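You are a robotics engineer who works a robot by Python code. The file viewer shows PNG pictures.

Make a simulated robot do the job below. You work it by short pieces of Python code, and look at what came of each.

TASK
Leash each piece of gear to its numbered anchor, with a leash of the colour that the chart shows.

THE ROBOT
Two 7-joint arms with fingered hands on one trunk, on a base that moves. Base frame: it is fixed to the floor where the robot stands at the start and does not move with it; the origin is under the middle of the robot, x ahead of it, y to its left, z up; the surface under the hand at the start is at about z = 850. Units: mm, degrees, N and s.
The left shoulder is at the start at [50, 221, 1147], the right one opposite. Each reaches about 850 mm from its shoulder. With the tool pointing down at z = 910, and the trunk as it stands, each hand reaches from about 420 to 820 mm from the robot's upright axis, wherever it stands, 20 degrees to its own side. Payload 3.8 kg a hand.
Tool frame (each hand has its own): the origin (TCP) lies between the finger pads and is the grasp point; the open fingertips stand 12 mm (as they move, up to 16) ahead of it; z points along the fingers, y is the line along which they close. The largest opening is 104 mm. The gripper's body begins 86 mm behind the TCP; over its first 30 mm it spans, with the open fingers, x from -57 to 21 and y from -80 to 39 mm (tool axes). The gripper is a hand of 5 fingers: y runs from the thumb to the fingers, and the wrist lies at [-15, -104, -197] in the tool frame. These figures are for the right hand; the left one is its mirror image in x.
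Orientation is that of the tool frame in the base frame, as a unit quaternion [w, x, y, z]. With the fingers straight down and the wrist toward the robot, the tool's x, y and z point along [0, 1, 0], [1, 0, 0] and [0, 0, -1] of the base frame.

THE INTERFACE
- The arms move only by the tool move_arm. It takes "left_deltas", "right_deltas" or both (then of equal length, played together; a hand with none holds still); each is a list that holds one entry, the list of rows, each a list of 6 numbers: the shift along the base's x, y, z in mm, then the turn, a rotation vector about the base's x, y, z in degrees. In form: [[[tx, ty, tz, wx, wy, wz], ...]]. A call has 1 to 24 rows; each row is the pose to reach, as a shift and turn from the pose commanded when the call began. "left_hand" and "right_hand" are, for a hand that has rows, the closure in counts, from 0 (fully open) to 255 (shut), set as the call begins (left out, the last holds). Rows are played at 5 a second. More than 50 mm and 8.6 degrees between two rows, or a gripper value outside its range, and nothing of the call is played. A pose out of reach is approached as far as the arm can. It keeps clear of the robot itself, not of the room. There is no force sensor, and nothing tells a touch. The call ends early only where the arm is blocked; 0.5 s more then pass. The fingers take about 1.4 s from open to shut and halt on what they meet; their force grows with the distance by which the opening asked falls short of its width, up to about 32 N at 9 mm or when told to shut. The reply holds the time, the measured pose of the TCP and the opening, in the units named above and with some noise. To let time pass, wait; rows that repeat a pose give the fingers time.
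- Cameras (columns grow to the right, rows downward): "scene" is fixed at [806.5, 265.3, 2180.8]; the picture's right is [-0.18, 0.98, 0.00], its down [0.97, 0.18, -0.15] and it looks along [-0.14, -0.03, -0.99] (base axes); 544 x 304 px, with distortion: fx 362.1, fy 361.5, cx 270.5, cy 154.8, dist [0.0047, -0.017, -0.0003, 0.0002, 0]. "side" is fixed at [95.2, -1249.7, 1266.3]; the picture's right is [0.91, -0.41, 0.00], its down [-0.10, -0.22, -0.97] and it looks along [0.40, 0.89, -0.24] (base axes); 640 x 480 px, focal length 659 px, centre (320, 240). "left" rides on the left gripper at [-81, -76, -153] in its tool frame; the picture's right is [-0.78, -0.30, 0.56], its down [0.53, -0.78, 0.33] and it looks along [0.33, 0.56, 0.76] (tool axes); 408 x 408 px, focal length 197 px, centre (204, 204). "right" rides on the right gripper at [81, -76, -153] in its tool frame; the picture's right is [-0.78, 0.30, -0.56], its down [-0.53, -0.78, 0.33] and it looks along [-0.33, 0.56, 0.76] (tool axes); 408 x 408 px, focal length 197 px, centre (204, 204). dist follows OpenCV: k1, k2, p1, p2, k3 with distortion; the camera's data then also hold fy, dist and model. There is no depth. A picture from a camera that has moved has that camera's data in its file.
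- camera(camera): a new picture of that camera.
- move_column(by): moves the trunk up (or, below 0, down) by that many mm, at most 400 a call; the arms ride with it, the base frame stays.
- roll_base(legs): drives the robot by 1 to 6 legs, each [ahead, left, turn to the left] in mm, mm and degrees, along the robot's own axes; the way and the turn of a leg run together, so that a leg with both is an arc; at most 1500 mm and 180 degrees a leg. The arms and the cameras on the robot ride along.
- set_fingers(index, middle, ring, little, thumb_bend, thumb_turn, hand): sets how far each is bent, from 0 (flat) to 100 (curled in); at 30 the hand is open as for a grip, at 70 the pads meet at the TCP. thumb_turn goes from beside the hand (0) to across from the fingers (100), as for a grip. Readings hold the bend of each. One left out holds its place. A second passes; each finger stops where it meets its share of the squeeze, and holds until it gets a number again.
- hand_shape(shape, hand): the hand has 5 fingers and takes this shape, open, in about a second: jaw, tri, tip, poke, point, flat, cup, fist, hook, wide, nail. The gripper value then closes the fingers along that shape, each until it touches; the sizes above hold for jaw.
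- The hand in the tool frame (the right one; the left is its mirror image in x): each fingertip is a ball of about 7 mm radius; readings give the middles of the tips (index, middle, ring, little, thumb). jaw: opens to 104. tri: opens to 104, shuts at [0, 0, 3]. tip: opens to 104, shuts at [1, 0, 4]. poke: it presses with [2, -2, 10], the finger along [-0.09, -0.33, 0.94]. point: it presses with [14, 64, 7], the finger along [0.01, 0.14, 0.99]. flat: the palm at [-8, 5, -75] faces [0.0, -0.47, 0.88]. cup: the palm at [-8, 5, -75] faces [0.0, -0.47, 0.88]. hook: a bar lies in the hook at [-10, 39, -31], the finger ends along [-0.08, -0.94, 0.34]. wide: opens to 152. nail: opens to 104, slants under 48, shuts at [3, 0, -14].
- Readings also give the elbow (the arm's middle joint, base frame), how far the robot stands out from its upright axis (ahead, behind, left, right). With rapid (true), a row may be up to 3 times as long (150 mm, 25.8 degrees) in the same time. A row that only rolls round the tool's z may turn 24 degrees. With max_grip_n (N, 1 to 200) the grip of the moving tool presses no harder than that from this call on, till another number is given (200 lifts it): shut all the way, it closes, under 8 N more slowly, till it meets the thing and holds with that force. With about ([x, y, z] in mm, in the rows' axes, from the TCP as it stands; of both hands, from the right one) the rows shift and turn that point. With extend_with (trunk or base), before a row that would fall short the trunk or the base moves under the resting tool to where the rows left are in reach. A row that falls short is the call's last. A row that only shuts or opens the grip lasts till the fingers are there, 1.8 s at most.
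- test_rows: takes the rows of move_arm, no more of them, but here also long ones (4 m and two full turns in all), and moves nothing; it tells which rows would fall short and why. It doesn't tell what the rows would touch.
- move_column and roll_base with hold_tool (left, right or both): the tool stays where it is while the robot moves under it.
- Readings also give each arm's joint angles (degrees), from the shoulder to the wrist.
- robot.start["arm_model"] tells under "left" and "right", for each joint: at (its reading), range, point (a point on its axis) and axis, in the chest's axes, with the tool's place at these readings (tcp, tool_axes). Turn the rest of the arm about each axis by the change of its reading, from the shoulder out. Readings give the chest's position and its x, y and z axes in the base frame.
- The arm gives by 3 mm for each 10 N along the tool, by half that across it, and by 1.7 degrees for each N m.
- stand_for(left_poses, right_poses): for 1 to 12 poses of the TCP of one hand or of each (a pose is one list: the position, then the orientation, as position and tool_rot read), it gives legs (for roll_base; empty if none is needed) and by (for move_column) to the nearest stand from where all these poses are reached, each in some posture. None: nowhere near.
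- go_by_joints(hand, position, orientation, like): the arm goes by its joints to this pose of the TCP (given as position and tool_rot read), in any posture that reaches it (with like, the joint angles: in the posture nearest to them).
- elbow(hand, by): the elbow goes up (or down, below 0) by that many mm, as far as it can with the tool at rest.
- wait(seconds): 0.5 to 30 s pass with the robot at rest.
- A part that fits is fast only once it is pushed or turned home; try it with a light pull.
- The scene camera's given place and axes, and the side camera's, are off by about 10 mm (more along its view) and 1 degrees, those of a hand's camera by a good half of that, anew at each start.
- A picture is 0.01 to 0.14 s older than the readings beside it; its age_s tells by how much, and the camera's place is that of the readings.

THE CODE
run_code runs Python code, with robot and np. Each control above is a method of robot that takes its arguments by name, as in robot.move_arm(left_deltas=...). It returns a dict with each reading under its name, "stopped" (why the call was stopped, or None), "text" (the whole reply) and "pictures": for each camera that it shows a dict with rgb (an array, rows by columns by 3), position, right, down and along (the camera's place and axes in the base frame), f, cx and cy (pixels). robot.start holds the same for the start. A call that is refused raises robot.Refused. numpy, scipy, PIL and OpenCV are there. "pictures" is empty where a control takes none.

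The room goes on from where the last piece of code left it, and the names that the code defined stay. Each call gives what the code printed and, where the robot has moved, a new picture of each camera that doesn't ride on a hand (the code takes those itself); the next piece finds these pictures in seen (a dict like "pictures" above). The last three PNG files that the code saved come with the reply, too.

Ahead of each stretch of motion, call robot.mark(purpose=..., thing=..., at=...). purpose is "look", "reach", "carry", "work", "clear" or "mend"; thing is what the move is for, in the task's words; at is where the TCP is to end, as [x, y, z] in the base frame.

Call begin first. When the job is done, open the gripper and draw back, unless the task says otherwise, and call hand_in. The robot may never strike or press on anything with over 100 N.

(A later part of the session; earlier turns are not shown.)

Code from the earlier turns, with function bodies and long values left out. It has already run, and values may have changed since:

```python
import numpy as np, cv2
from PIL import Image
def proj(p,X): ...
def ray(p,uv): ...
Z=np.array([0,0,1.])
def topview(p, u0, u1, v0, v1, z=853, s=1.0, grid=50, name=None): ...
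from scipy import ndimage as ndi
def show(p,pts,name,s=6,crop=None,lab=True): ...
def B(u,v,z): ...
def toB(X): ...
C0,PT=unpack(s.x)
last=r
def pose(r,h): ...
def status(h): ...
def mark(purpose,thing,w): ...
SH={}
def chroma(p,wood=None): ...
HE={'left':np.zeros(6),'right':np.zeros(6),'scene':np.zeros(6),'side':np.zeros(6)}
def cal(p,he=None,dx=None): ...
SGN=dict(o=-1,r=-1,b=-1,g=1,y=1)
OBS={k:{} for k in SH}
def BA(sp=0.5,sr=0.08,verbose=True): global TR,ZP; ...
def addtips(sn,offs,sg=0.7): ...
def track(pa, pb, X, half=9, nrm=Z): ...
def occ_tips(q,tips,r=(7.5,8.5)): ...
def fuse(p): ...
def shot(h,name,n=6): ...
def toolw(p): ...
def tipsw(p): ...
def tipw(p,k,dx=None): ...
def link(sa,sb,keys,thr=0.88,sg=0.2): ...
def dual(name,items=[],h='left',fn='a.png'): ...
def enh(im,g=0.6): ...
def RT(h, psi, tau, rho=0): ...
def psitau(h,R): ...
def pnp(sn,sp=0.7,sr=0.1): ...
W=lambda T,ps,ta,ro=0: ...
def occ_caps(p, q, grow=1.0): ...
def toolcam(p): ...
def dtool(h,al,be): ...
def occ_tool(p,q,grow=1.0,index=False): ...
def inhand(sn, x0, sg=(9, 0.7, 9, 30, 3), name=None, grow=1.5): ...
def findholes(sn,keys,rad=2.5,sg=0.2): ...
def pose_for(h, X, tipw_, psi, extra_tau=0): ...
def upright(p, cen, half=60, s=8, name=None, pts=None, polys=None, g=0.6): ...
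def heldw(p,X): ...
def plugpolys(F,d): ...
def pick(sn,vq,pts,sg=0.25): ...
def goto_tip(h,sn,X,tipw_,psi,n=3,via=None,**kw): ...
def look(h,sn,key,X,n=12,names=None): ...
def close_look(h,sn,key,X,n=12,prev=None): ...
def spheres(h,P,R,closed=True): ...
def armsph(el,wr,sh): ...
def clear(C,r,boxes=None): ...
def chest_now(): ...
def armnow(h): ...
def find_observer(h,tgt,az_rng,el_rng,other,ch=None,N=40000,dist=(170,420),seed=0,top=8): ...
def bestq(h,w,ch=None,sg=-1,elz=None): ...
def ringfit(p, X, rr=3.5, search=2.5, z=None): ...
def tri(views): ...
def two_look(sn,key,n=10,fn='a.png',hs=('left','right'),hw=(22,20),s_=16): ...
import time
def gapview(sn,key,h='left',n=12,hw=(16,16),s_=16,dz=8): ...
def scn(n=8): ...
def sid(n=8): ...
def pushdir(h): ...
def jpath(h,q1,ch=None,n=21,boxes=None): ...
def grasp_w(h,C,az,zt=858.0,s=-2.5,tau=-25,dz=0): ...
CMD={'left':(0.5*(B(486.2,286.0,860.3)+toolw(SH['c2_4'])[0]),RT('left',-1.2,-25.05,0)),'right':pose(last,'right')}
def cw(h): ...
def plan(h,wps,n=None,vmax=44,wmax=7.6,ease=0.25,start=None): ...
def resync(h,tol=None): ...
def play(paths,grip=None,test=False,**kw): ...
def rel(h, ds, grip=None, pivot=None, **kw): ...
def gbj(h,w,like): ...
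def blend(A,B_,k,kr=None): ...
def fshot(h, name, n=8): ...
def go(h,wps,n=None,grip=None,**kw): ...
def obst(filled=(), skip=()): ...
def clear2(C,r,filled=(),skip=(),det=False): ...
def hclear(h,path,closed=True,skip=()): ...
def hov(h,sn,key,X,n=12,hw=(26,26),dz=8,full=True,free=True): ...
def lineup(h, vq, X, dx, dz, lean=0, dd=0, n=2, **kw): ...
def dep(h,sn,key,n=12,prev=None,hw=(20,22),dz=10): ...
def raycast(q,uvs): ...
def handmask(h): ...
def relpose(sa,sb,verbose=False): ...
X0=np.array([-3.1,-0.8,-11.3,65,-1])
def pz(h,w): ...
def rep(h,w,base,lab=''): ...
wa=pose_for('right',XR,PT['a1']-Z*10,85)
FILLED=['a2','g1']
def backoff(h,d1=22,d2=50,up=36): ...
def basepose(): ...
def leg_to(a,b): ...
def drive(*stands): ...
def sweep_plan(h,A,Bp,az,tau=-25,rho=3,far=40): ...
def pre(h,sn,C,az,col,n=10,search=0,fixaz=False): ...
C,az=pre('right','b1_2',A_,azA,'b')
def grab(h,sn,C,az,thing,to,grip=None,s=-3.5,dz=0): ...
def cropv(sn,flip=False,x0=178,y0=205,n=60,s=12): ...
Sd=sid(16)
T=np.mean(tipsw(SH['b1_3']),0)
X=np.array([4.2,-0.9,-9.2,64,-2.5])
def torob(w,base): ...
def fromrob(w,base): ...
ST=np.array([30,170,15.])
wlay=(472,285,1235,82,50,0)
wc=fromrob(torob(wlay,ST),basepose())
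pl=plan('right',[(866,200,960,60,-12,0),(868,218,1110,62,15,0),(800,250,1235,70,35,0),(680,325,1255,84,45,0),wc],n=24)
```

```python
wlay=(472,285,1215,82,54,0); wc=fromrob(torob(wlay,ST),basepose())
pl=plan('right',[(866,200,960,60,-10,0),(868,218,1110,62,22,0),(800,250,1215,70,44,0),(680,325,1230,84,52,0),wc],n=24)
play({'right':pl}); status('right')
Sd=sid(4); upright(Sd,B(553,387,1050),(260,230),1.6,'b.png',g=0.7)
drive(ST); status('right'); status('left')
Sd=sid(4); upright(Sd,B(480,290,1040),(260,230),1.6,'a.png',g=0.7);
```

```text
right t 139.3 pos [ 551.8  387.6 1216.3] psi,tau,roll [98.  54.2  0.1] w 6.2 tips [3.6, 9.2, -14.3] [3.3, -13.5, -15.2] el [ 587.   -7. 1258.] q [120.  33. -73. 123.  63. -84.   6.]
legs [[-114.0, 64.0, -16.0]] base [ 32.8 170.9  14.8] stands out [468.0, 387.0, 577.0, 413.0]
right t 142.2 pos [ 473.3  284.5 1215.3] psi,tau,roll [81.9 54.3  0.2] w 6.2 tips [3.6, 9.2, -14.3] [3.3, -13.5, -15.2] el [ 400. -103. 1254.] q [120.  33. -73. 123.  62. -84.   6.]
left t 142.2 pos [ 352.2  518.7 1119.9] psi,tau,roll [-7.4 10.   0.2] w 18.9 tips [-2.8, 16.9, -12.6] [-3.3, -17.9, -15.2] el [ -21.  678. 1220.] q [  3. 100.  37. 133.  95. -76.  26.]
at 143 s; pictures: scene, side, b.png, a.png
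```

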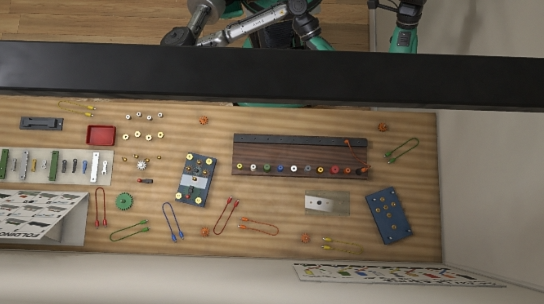

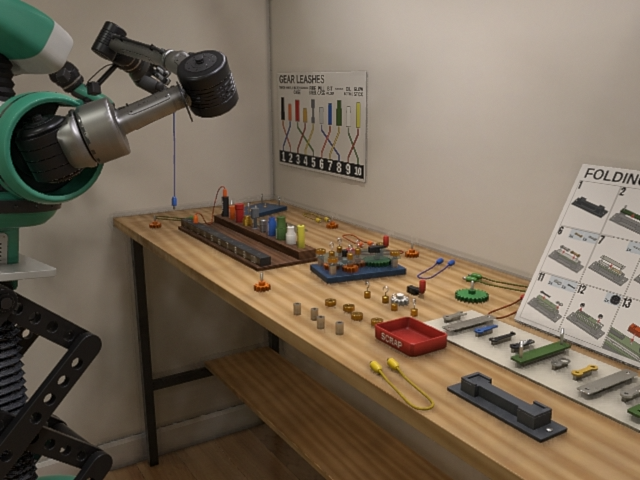

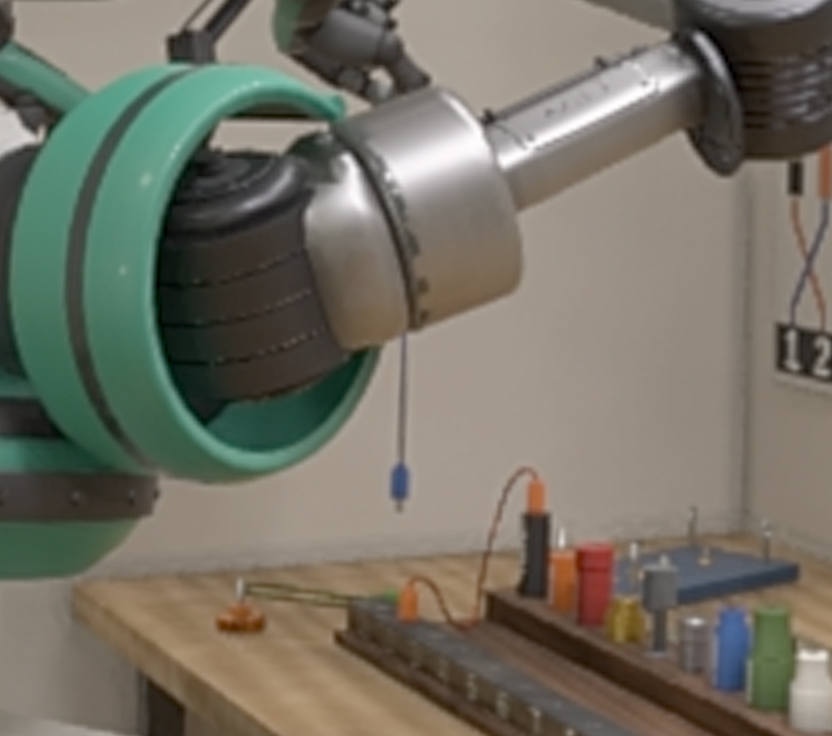

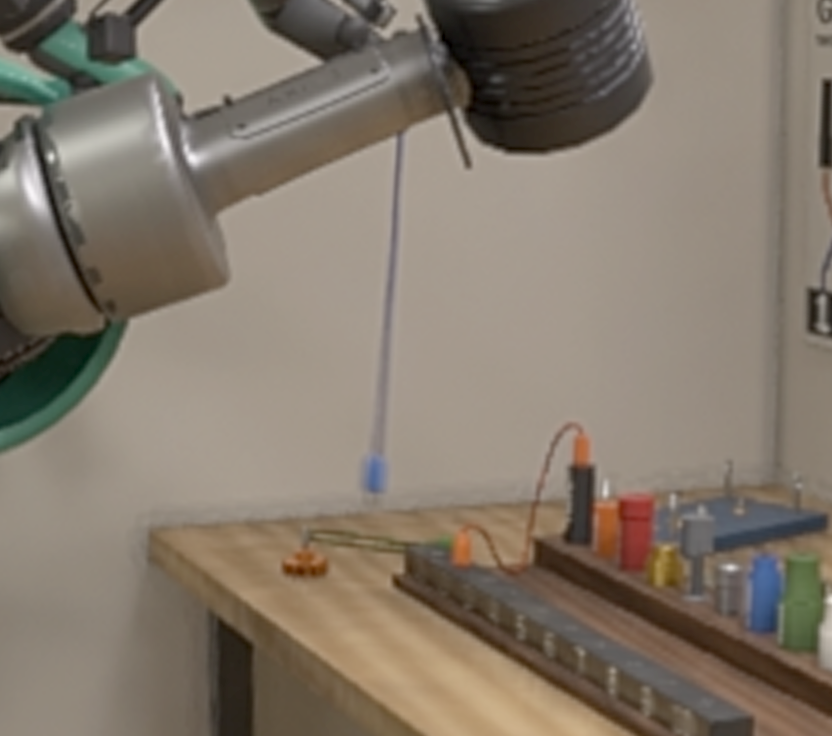

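```python
def colblob(p,X,col,rad=25,sig=1.5):
    ch=chroma(p)*SGN[col]; g=ndi.gaussian_filter(ch,sig); uv=proj(p,X); yy,xx=np.mgrid[:g.shape[0],:g.shape[1]]
    g[(xx-uv[0])**2+(yy-uv[1])**2>rad**2]=-99; j,i=np.unravel_index(g.argmax(),g.shape); w_=np.maximum(g[max(j-5,0):j+6,max(i-5,0):i+6]-0.6*g[j,i],0)
    return np.array([(w_*xx[max(j-5,0):j+6,max(i-5,0):i+6]).sum(),(w_*yy[max(j-5,0):j+6,max(i-5,0):i+6]).sum()])/w_.sum()
P=CMD['right'][0]; G=P+Z*(-245)
for i in range(8):
    s1=sid(1); uv=colblob(s1,G,'b',16); r_=ray(s1,uv); t=(toB(P)[1]-toB(s1['position'])[1])/toB(r_)[1]; print(toB(s1['position']+t*r_).round())
p=fshot('right','b1_4',4); p2=shot('left','b1_4l',4)
Image.fromarray(np.hstack([cv2.resize(x['rgb'],None,fx=2,fy=2,interpolation=cv2.INTER_CUBIC) for x in(p,p2)])).save('a.png')
```

```text
[470. 285. 978.]
[470. 285. 979.]
[470. 285. 979.]
[470. 285. 979.]
[470. 285. 978.]
[470. 285. 978.]
[470. 285. 979.]
[470. 285. 978.]
b1_4 read-cmd [0.1 0.1 0.1]
at 146 s; pictures: a.png
```

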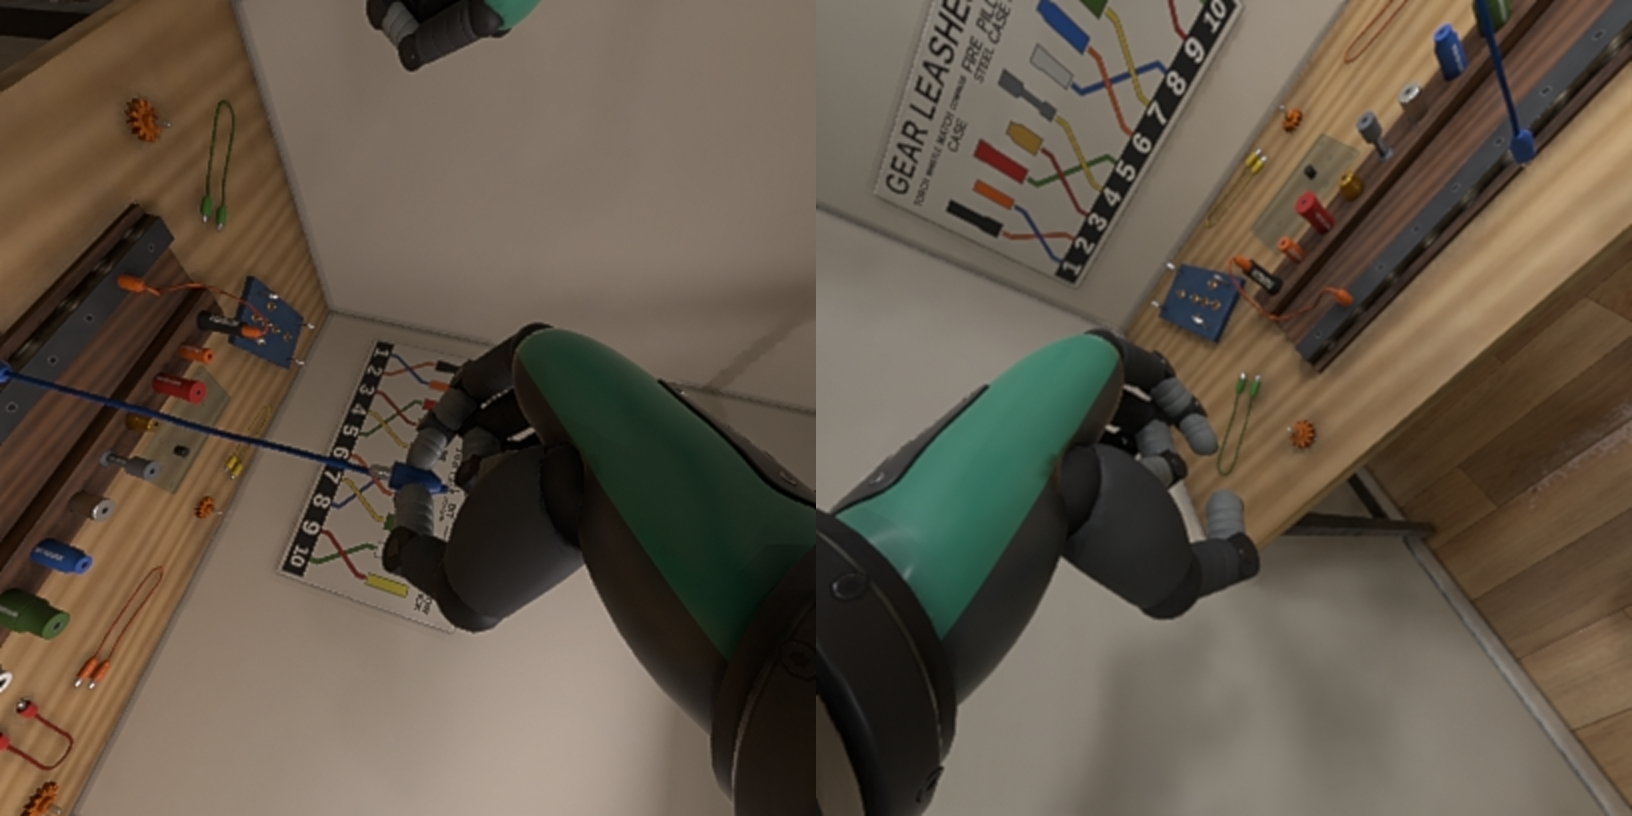

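```python
def scan(h,key,X,pss,dz=-11):
    for ps in pss:
        w=pose_for(h,X,PT[key]+Z*dz,ps); C_,r_=spheres(h,B(*w[:3]),RT(h,*w[3:])); c_=clear2(C_,r_,FILLED,(key,),True)
        o=obst(FILLED,(key,)); b=bestq(h,w)
        print(ps,c_,None if b is None else (b[0].round().astype(int).tolist(),round(b[1]),b[2].round().astype(int).tolist()),'cam',toB(C_[9]).round())
scan('right','a1',X,(85,80,75,70,65,60))
def lay_path(h,key,X,psi,side=190,u0=479,n=20,hov_=12):
    wh=pose_for(h,X,PT[key]+Z*hov_,psi); va=toB(PT[key])[1]; p0,t0=cw(h)[3:5]; v0=va-side
    mix=lambda f:(p0+f*(psi-p0),t0+f*(wh[4]-t0),f*wh[5])
    return plan(h,[(u0,v0,1118)+mix(0.2),(u0+1,v0+18,1088)+mix(0.3),(u0+4,v0+65,1045)+mix(0.5),(u0+28,va-70,995)+mix(0.7),(wh[0]-22,va-18,wh[2]+38)+mix(0.9),wh],n=n),wh
pl,wh=lay_path('right','a1',X,72); print(hclear('right',pl)); play({'right':pl},test=True)
print([round(np.linalg.norm(P+Z*15-B(479,305,857))) for P,R in pl])
```

```text
85 (np.float64(0.9), 21, [563.0, 427.0, 905.0, 6.0], np.float64(-0.3)) ([75, 2, -92, 80, -4, -58, 15], 25, [391, 57, 1034]) cam [385. 410. 879.]
80 (np.float64(2.9), 21, [563.0, 427.0, 905.0, 6.0], np.float64(-0.3)) ([75, -1, -93, 77, -5, -63, 17], 22, [385, 72, 1033]) cam [380. 425. 879.]
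75 (np.float64(5.2), 21, [563.0, 427.0, 905.0, 6.0], np.float64(-0.3)) ([74, -4, -92, 74, -5, -68, 18], 19, [378, 87, 1033]) cam [376. 442. 879.]
70 (np.float64(7.8), 21, [563.0, 427.0, 905.0, 6.0], np.float64(-0.3)) ([74, -8, -92, 69, -5, -72, 20], 15, [369, 104, 1033]) cam [374. 458. 879.]
65 (np.float64(10.6), 21, [563.0, 427.0, 905.0, 6.0], np.float64(0.2)) ([74, -12, -92, 64, -5, -75, 21], 11, [359, 120, 1034]) cam [373. 474. 879.]
60 (np.float64(13.5), 21, [563.0, 427.0, 905.0, 6.0], np.float64(1.2)) ([73, -16, -91, 58, -6, -78, 22], 7, [347, 138, 1035]) cam [374. 491. 879.]
[334. 329. 316. 297. 274. 250. 226. 201. 179. 157. 135. 113.  91.  72.  55.  33.  17.  11.  10.   9.]
20 rows: every row is in reach
[373, 367, 354, 333, 306, 280, 255, 235, 219, 205, 194, 187, 185, 188, 195, 200, 202, 204, 204, 204]
at 146 s; pictures: scene, side
```

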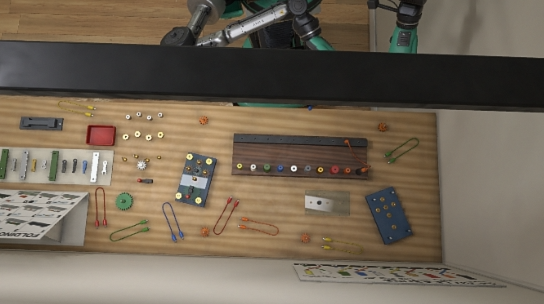

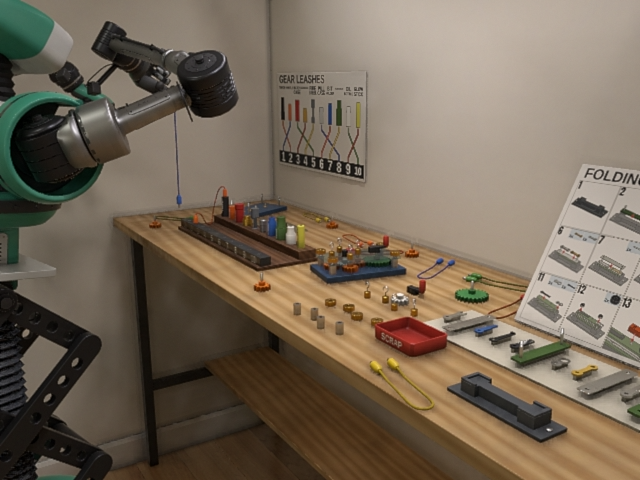

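```python
pl,wh=lay_path('right','a1',X,75,n=22)
mark('carry','blue leash to anchor 1',pose_for('right',X,PT['a1']-Z*8,75))
play({'right':pl},grip={'right':255},max_grip_n=12); status('right')
vq=hov('right','b1_5','a1',X,dz=14)
S=scn(); topview(S,420,720,230,560,860,3,50,'c.png');
```

```text
right t 151.4 pos [573.5 472.9 909.4] psi,tau,roll [74.9 63.9 -2.3] w 3.4 tips [6.3, 8.1, -12.9] [1.5, -12.6, -15.1] el [ 389.   88. 1066.] q [ 82.  -4. -97.  76.   3. -69.  22.]
b1_5 read-cmd [ 0.3 -0.4 -0.8]
tip-hole [ 0.06 -0.15 11.77] w 3.4 [6.3, 8.1, -12.9] [1.5, -12.6, -15.1]
at 151 s; pictures: scene, side, a.png, b.png, c.png
```

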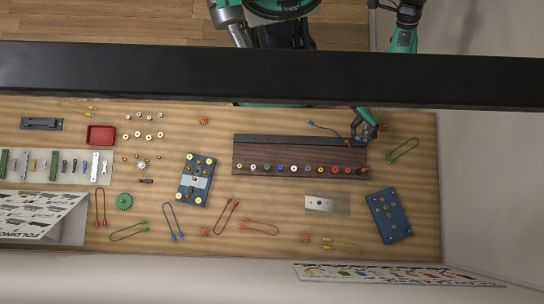

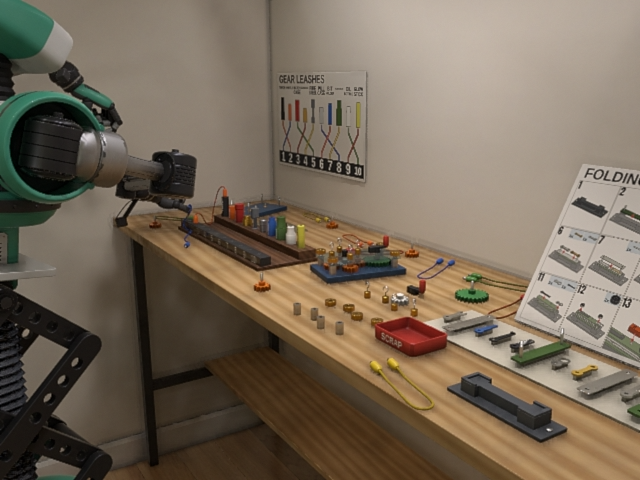

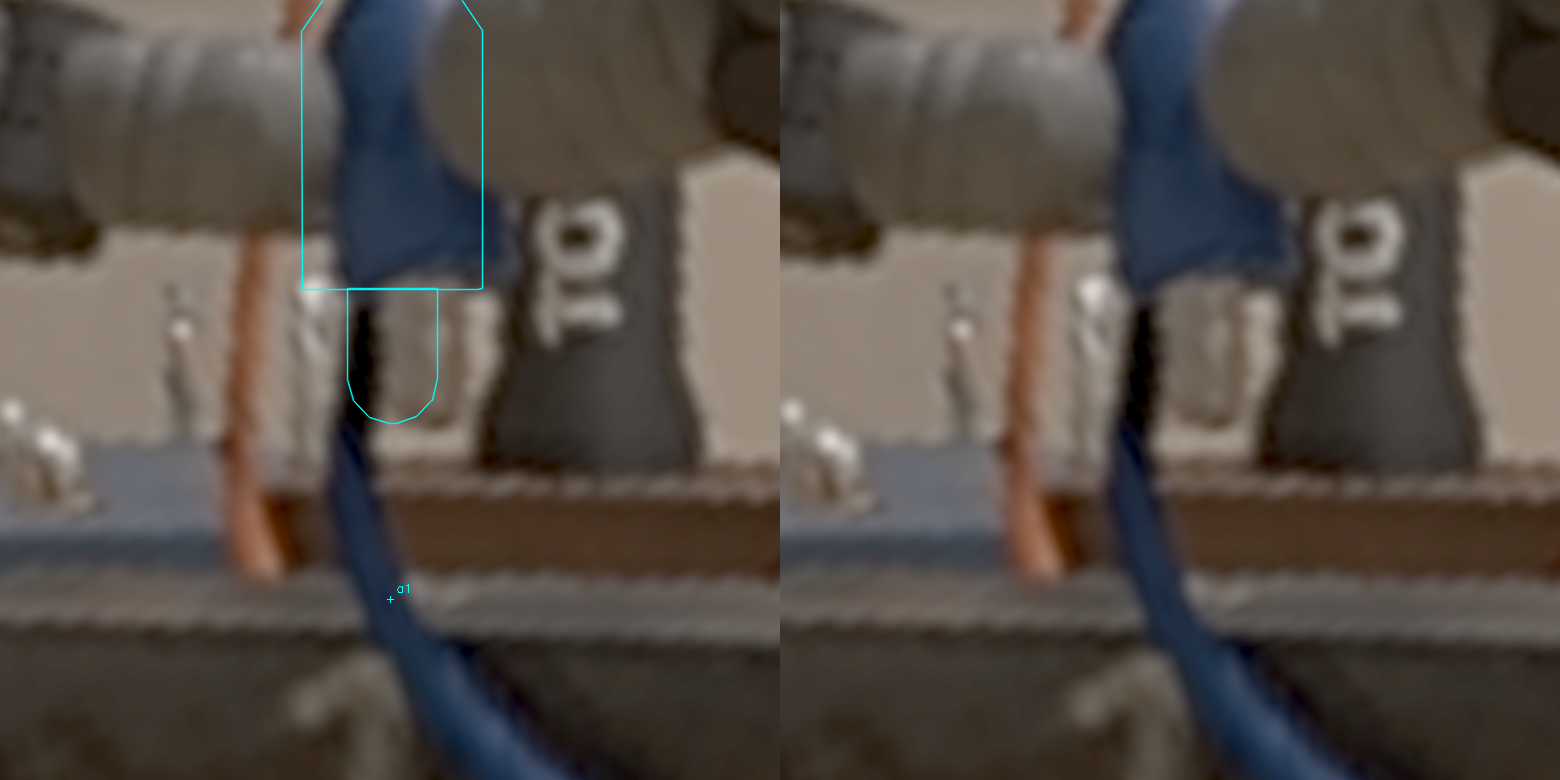

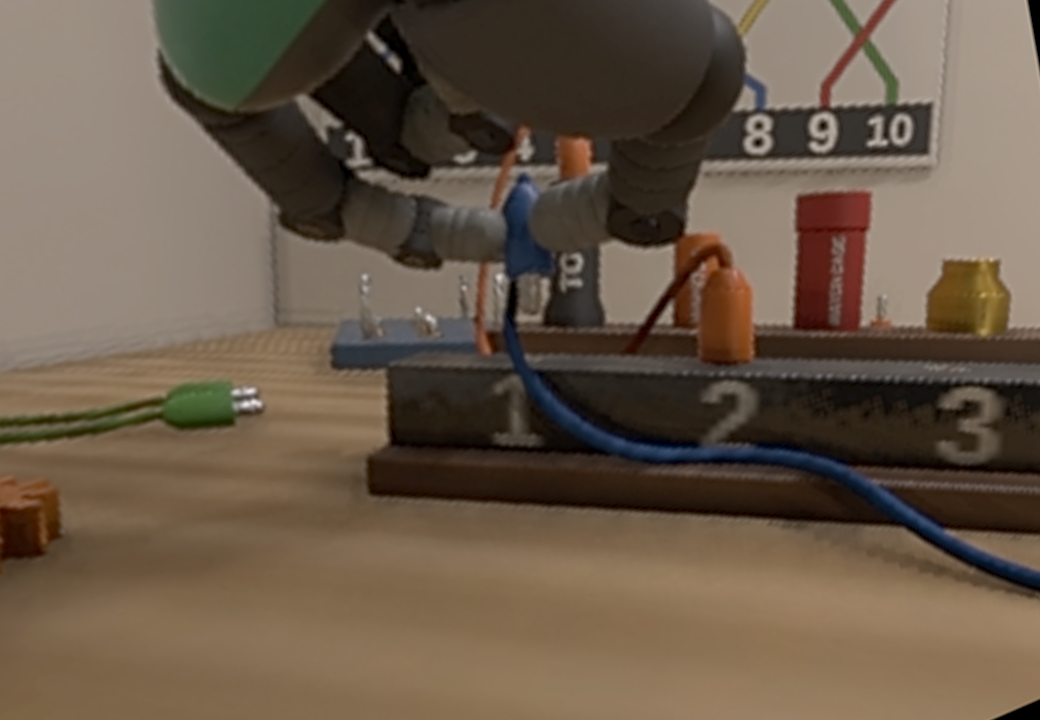

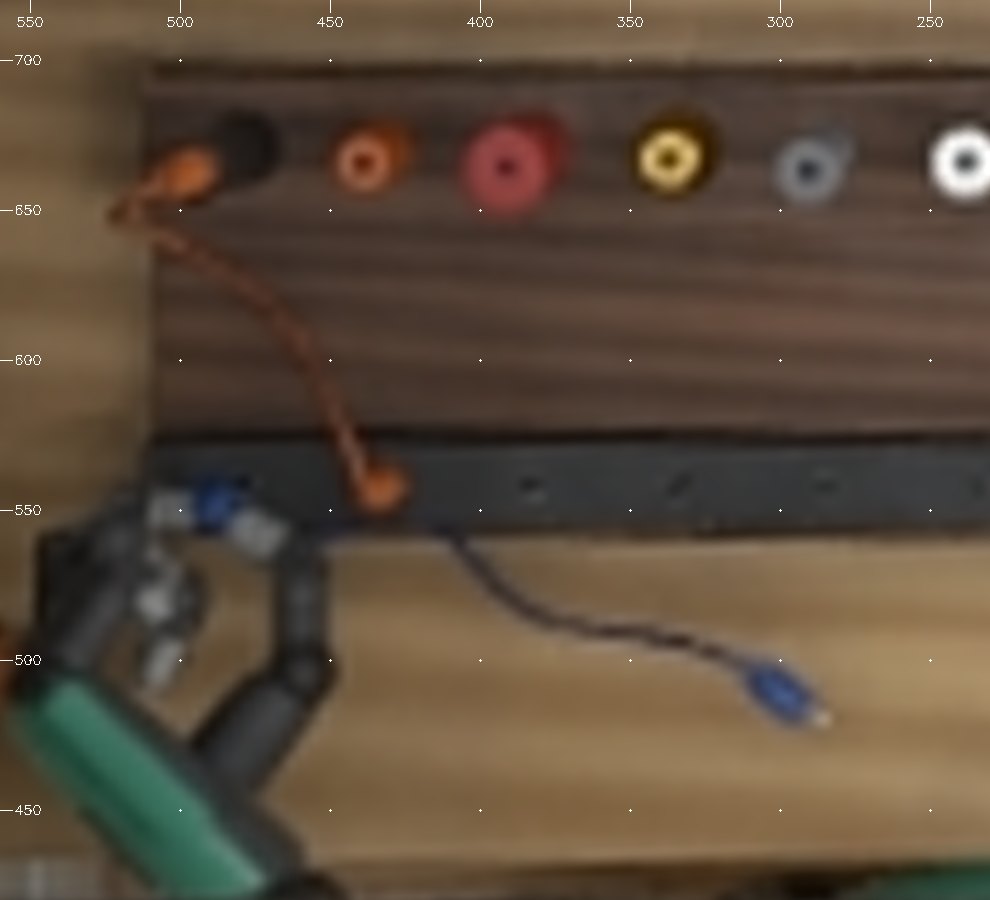

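```python
def seated(k): return PT[k]+Z*1.6,-Z
def refview(sn,key,fn='b.png',hw=(85,30),s_=9,X=None):
    p=SH[sn]; q=cal(p); pol=[]
    for k in FILLED:
        if k!=key: pol.append(plugpolys(*seated(k))[0])
    if X is not None: pol+=plugpolys(*heldw(p,X))
    pts={k:PT[k] for k in PT if k[0] in 'ag' and k[1].isdigit() and np.linalg.norm(PT[k]-PT[key])<190}
    return upright(q,PT[key]+Z*14,hw,s_,fn,pts,pol,g=0.6)
refview('b1_5','a1',hw=(90,36),X=X);
p2=shot('left','b1_5l',10); upright(cal(p2),PT['a1']+Z*14,(60,45),8,'a.png',{'a1':PT['a1'],'a2':PT['a2']},plugpolys(*heldw(SH['b1_5'],X)));
```

```text
at 151 s; pictures: b.png, a.png
```

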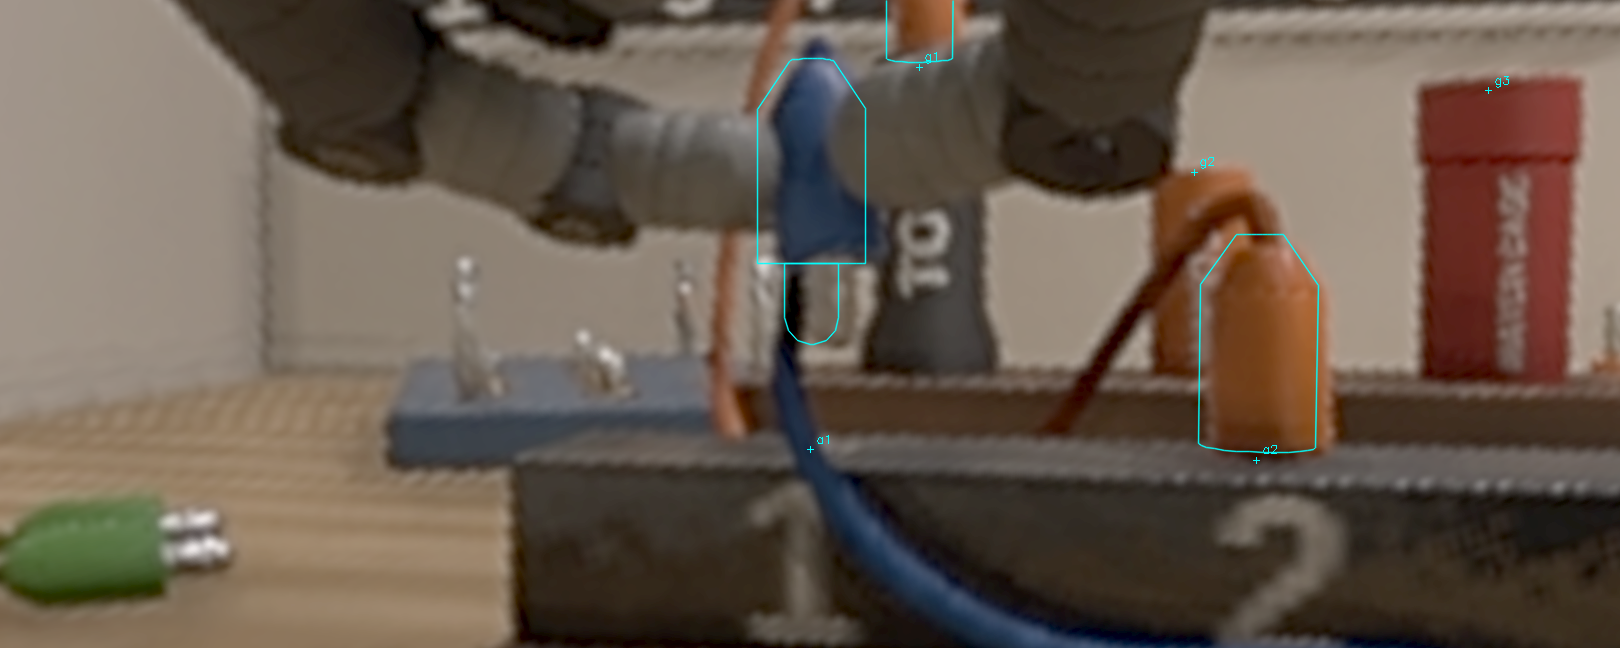

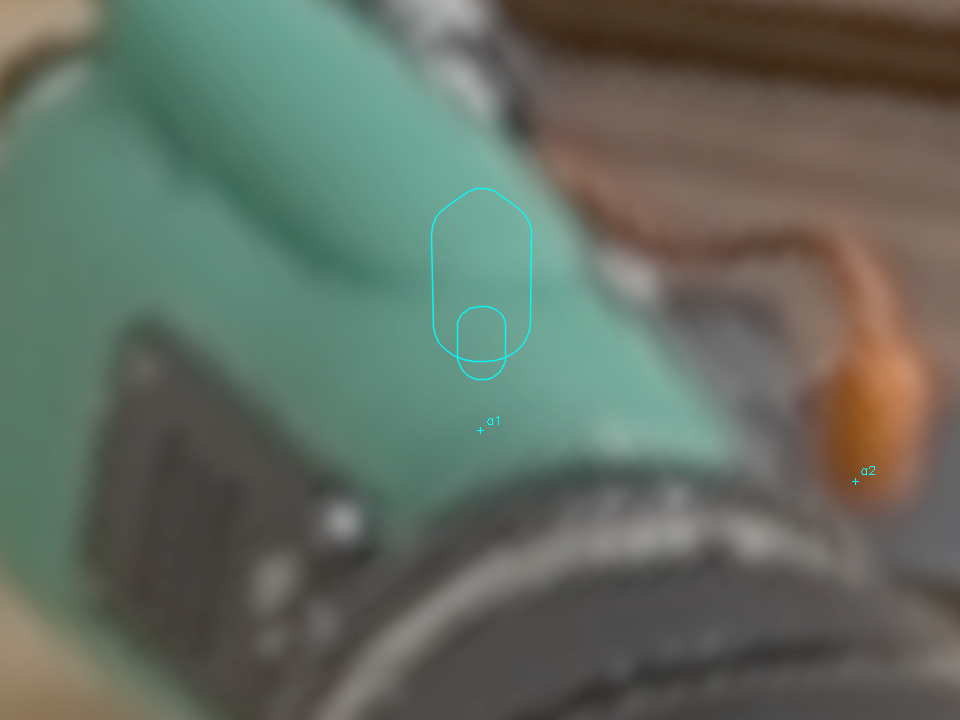

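```python
print({k:(SH[k]['hand'],len(v)) for k,v in OBS.items() if v})
q=cal(SH['b1_4']); show(q,{k:proj(q,PT[k]) for k in PT if k[0] in 'ag' and k[1].isdigit()},'a.png',5,(0,100,160,408))
q=cal(SH['b1_2']); show(q,{k:proj(q,PT[k]) for k in PT if (k[0] in 'ag' and k[1].isdigit()) or k in('n10','yA1','yA2')},'b.png',4,(0,0,260,200))
```

```text
{'s0_scene': ('scene', 43), 's0_side': ('side', 24), 's0_left': ('left', 23), 's0_right': ('right', 17), 'h1': ('left', 18), 'h1r': ('right', 17), 'h2': ('left', 11), 'h3': ('left', 10), 'h17': ('left', 15), 'h18': ('left', 9), 'r1': ('right', 16), 'h25': ('left', 3), 'c2_3': ('left', 6), 'c2_4': ('left', 5), 'b1_0': ('right', 12)}
at 151 s; pictures: a.png, b.png
```

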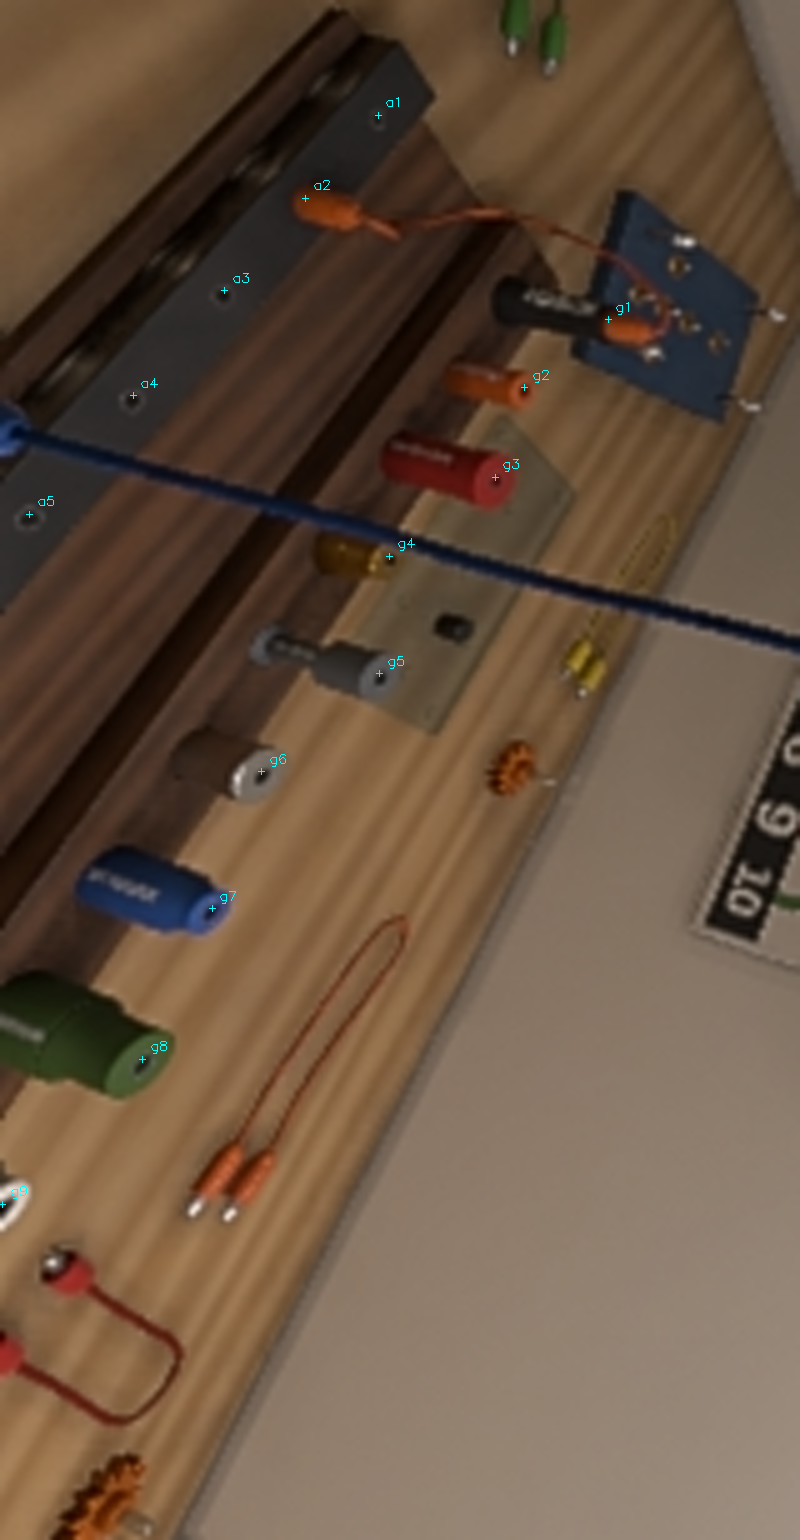

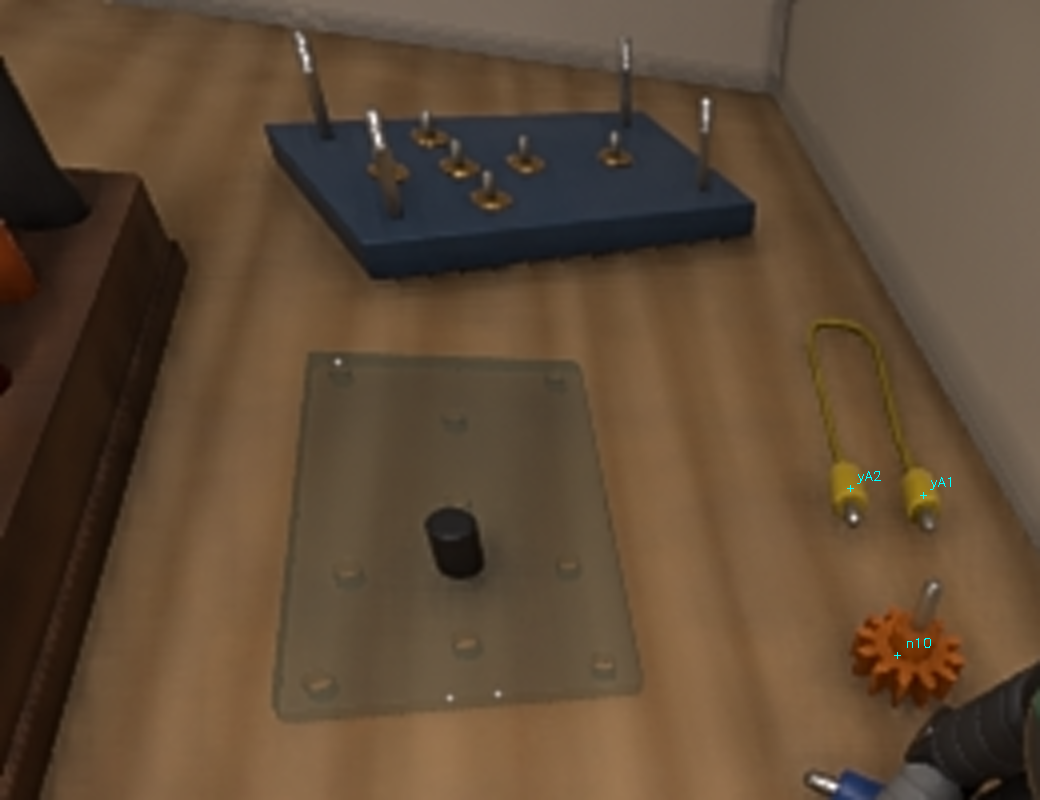

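```python
findholes('b1_4',['a1','a3','a4','g2','g3','g5','g6','g7','g8'],rad=2.2)
HE0={k:v.copy() for k,v in HE.items()}; PT0={k:v.copy() for k,v in PT.items()}
t0=time.time(); BA(0.6,0.07); print(time.time()-t0)
print({k:toB(PT[k]-PT0[k]).round(2).tolist() for k in('a1','a10','g1','g2','g10')})
refview('b1_5','a1',hw=(90,36),X=X);
```

```text
left [-0.65  0.88 -1.95  0.07  0.05  0.47] +- [0.41 0.46 0.52 0.08 0.07 0.06]
right [1.13 2.34 4.86 0.38 0.2  0.2 ] +- [0.56 0.52 0.57 0.07 0.08 0.06]
scene [ -6.54  -2.39 -11.65   0.71   0.63   0.38] +- [4.17 5.4  1.79 0.24 0.17 0.07]
side [ 0.98  0.05 -1.33 -0.16 -0.34  0.21] +- [1.98 2.   3.65 0.07 0.08 0.1 ]
tray [562.74 258.67] 7.82 [ 48.08 110.08 880.69 935.6  916.45 929.92 905.79 933.86 911.93 926.71 936.16 920.4  932.43] sd [0.4  0.31 0.   0.05 0.17 0.42] ZP 856.98 +- 0.72 rms 0.5600978678442253
s0_scene None rms 0.22 {'oB1': [0.2, -0.7]}
s0_side None rms 0.22 {}
s0_left [ 0.28  0.1  -0.42 -0.02  0.    0.06] rms 0.22 {'ti': [0.6, 0.7]}
s0_right [ 0.1  -0.58 -0.22 -0.08  0.    0.02] rms 0.20 {'gB1': [0.0, -0.7]}
h1 [-0.06 -0.01  0.11  0.02  0.    0.07] rms 0.16 {}
h1r [-0.2  -0.36 -0.11 -0.    0.02 -0.05] rms 0.19 {}
h2 [-0.17  0.16  0.84 -0.02 -0.04 -0.03] rms 0.04 {}
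h3 [ 0.05 -0.1  -0.67 -0.04  0.02  0.02] rms 0.03 {}
h17 [ 0.08 -0.49  0.2  -0.02 -0.01 -0.06] rms 0.11 {}
h18 [ 0.08  0.28 -0.16  0.03 -0.07  0.02] rms 0.21 {}
r1 [-0.64  0.   -0.04  0.02 -0.03 -0.01] rms 0.13 {}
h25 [ 0.41 -0.26  0.04  0.    0.   -0.  ] rms 0.14 {}
c2_3 [ 0.07  0.29  0.43 -0.   -0.02  0.02] rms 0.08 {}
c2_4 [-1.3   0.07 -0.05  0.02  0.03 -0.08] rms 0.08 {}
b1_0 [-0.34 -0.21 -0.09  0.    0.11  0.06] rms 0.11 {}
b1_4 [-0.13  0.8  -0.08  0.04  0.03  0.02] rms 0.09 {}
3.6532652378082275
{'a1': [0.19, -0.15, 0.03], 'a10': [0.25, -0.04, 0.03], 'g1': [0.09, -0.13, 0.17], 'g2': [0.1, -0.12, 0.14], 'g10': [0.15, -0.02, 0.02]}
at 151 s; pictures: b.png
```

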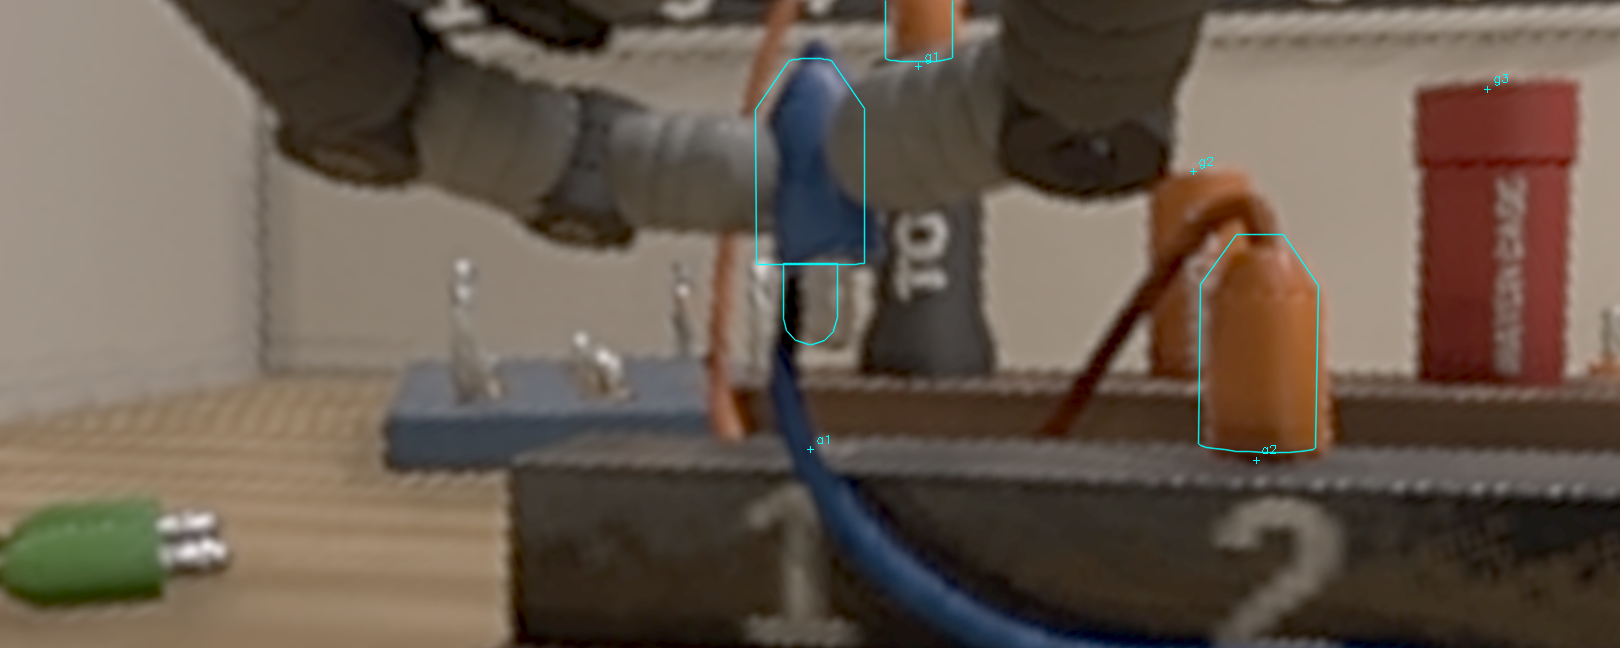

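```python
def tipc(h,X): P,R=CMD[h]; return P+R@(X[:3]+18.5*dtool(h,*X[3:]))
mark('mend','blue cord lying across anchor 1',pose_for('right',X,PT['a1']+Z*3.5,75))
a=toB(vq['along'])*[1,1,0]; a/=np.linalg.norm(a)
rel('right',[(-6,-8,5,*(a*2)),(-12,-19,1,*(a*4)),(-12,-21,-7,*(a*4)),(-7,-11,-8,*(a*4)),(-1.5,-2,-8,*(a*4)),(-0.2,1.1,-8,*(a*4))],pivot=tipc('right',X))
vq=hov('right','b1_6','a1',X,dz=12,full=False); refview('b1_6','a1',hw=(90,36),X=X);
```

```text
b1_6 read-cmd [-1.3  0.4  0.1]
tip-hole [-0.71  1.22  3.77] w 3.3 [6.3, 8.1, -12.9] [3.0, -13.2, -14.8]
at 153 s; pictures: scene, side, a.png, b.png
```

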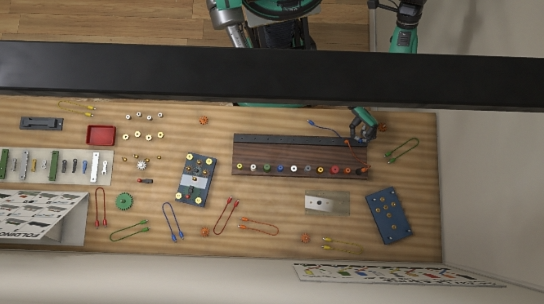

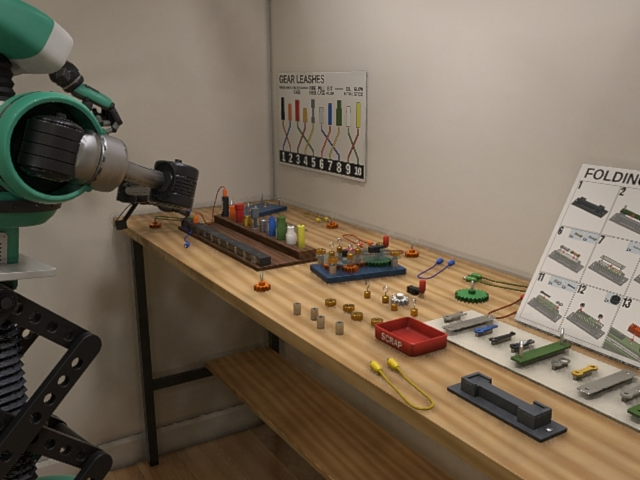

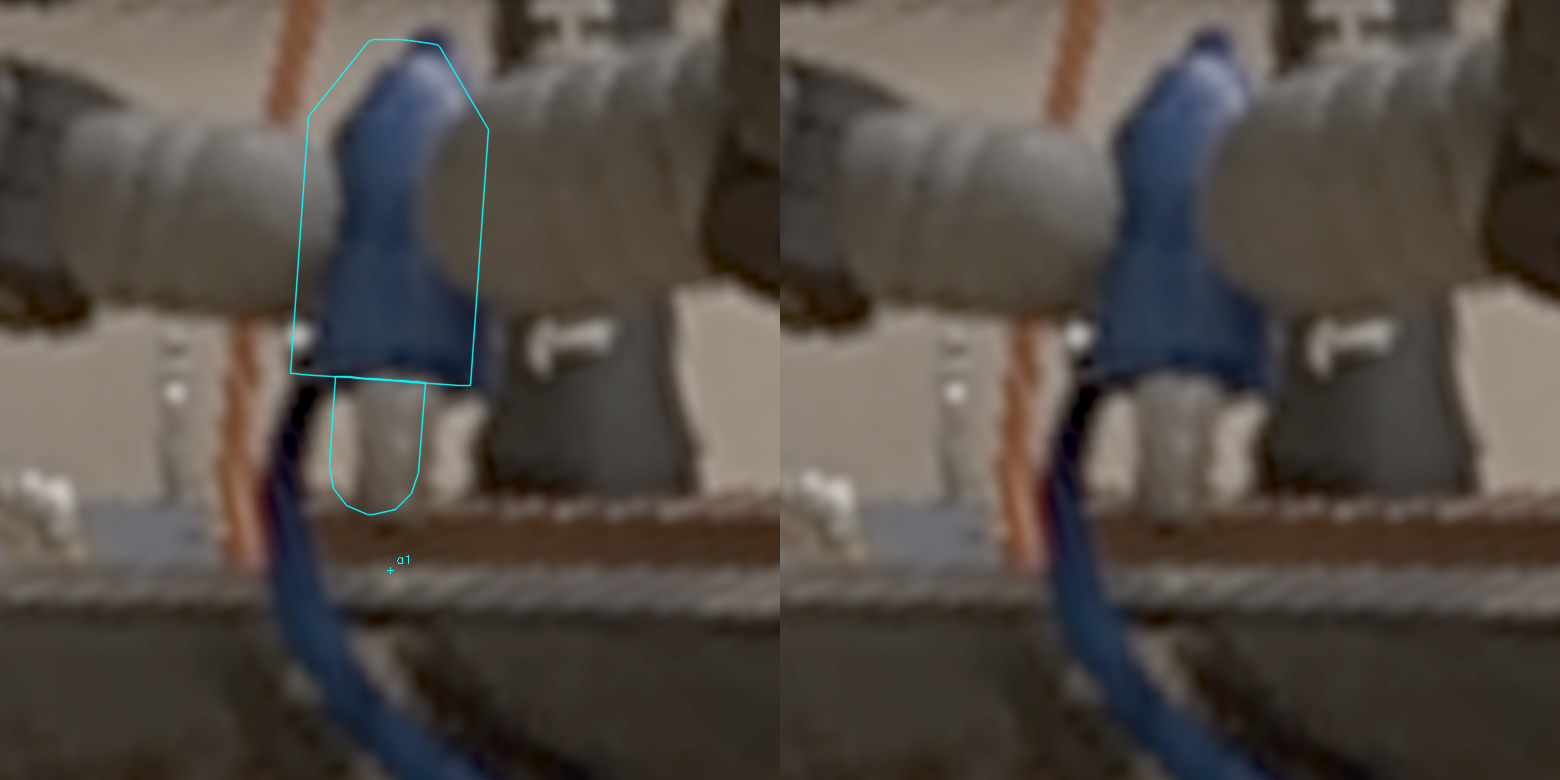

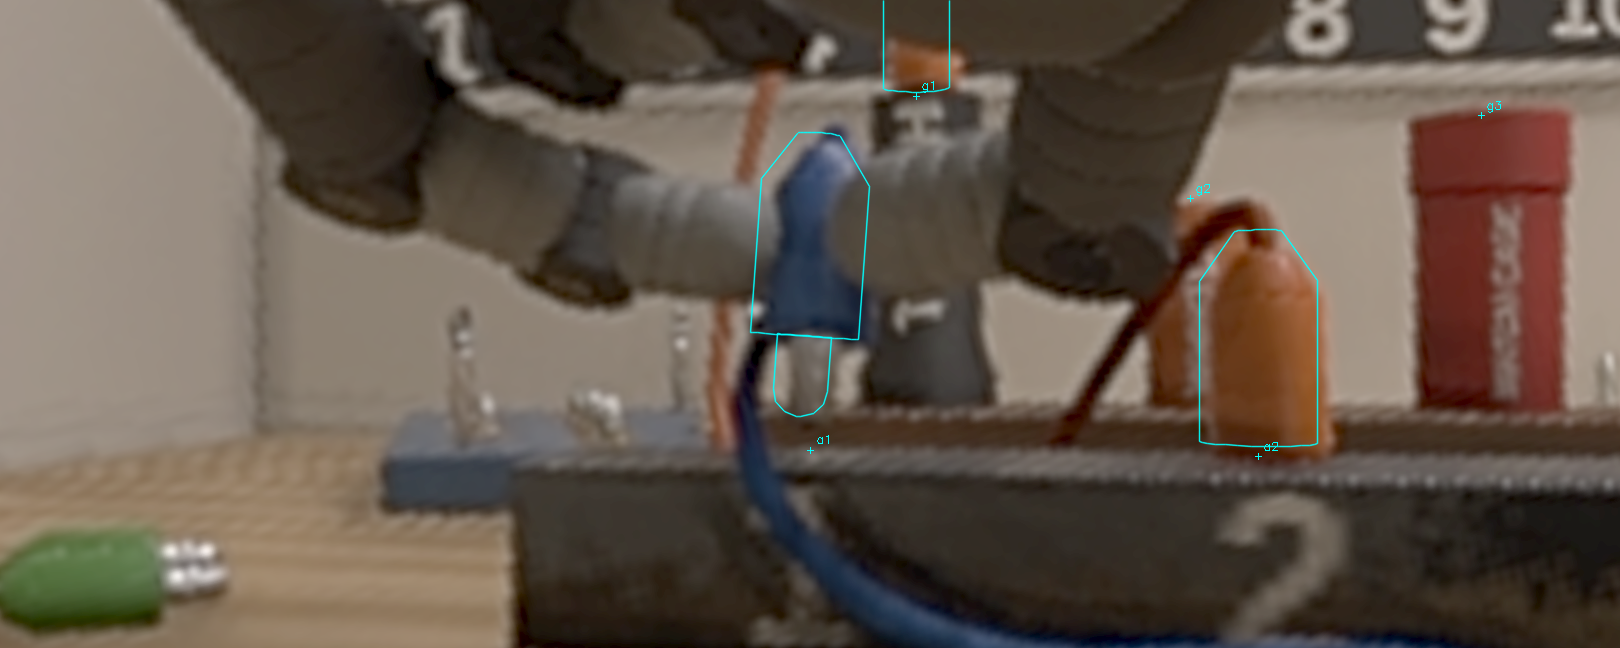

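```python
S=scn(24); Sd=sid(24); pol=plugpolys(*heldw(SH['b1_6'],X))+[plugpolys(*seated('a2'))[0]]
i0,_=upright(Sd,PT['a1']+Z*20,(50,40),8,None,None,pol,g=0.6)
i1=topview(S,520,600,410,510,912,8,None); 
for k in('a1','a2'): x=toB(PT[k]); cv2.drawMarker(i1,(int((510-x[1])*8),int((600-x[0])*8)),(0,255,255),cv2.MARKER_CROSS,9,1)
Image.fromarray(np.hstack([i0,enh(i1,0.7)])).save('a.png')
```

```text
at 153 s; pictures: a.png
```

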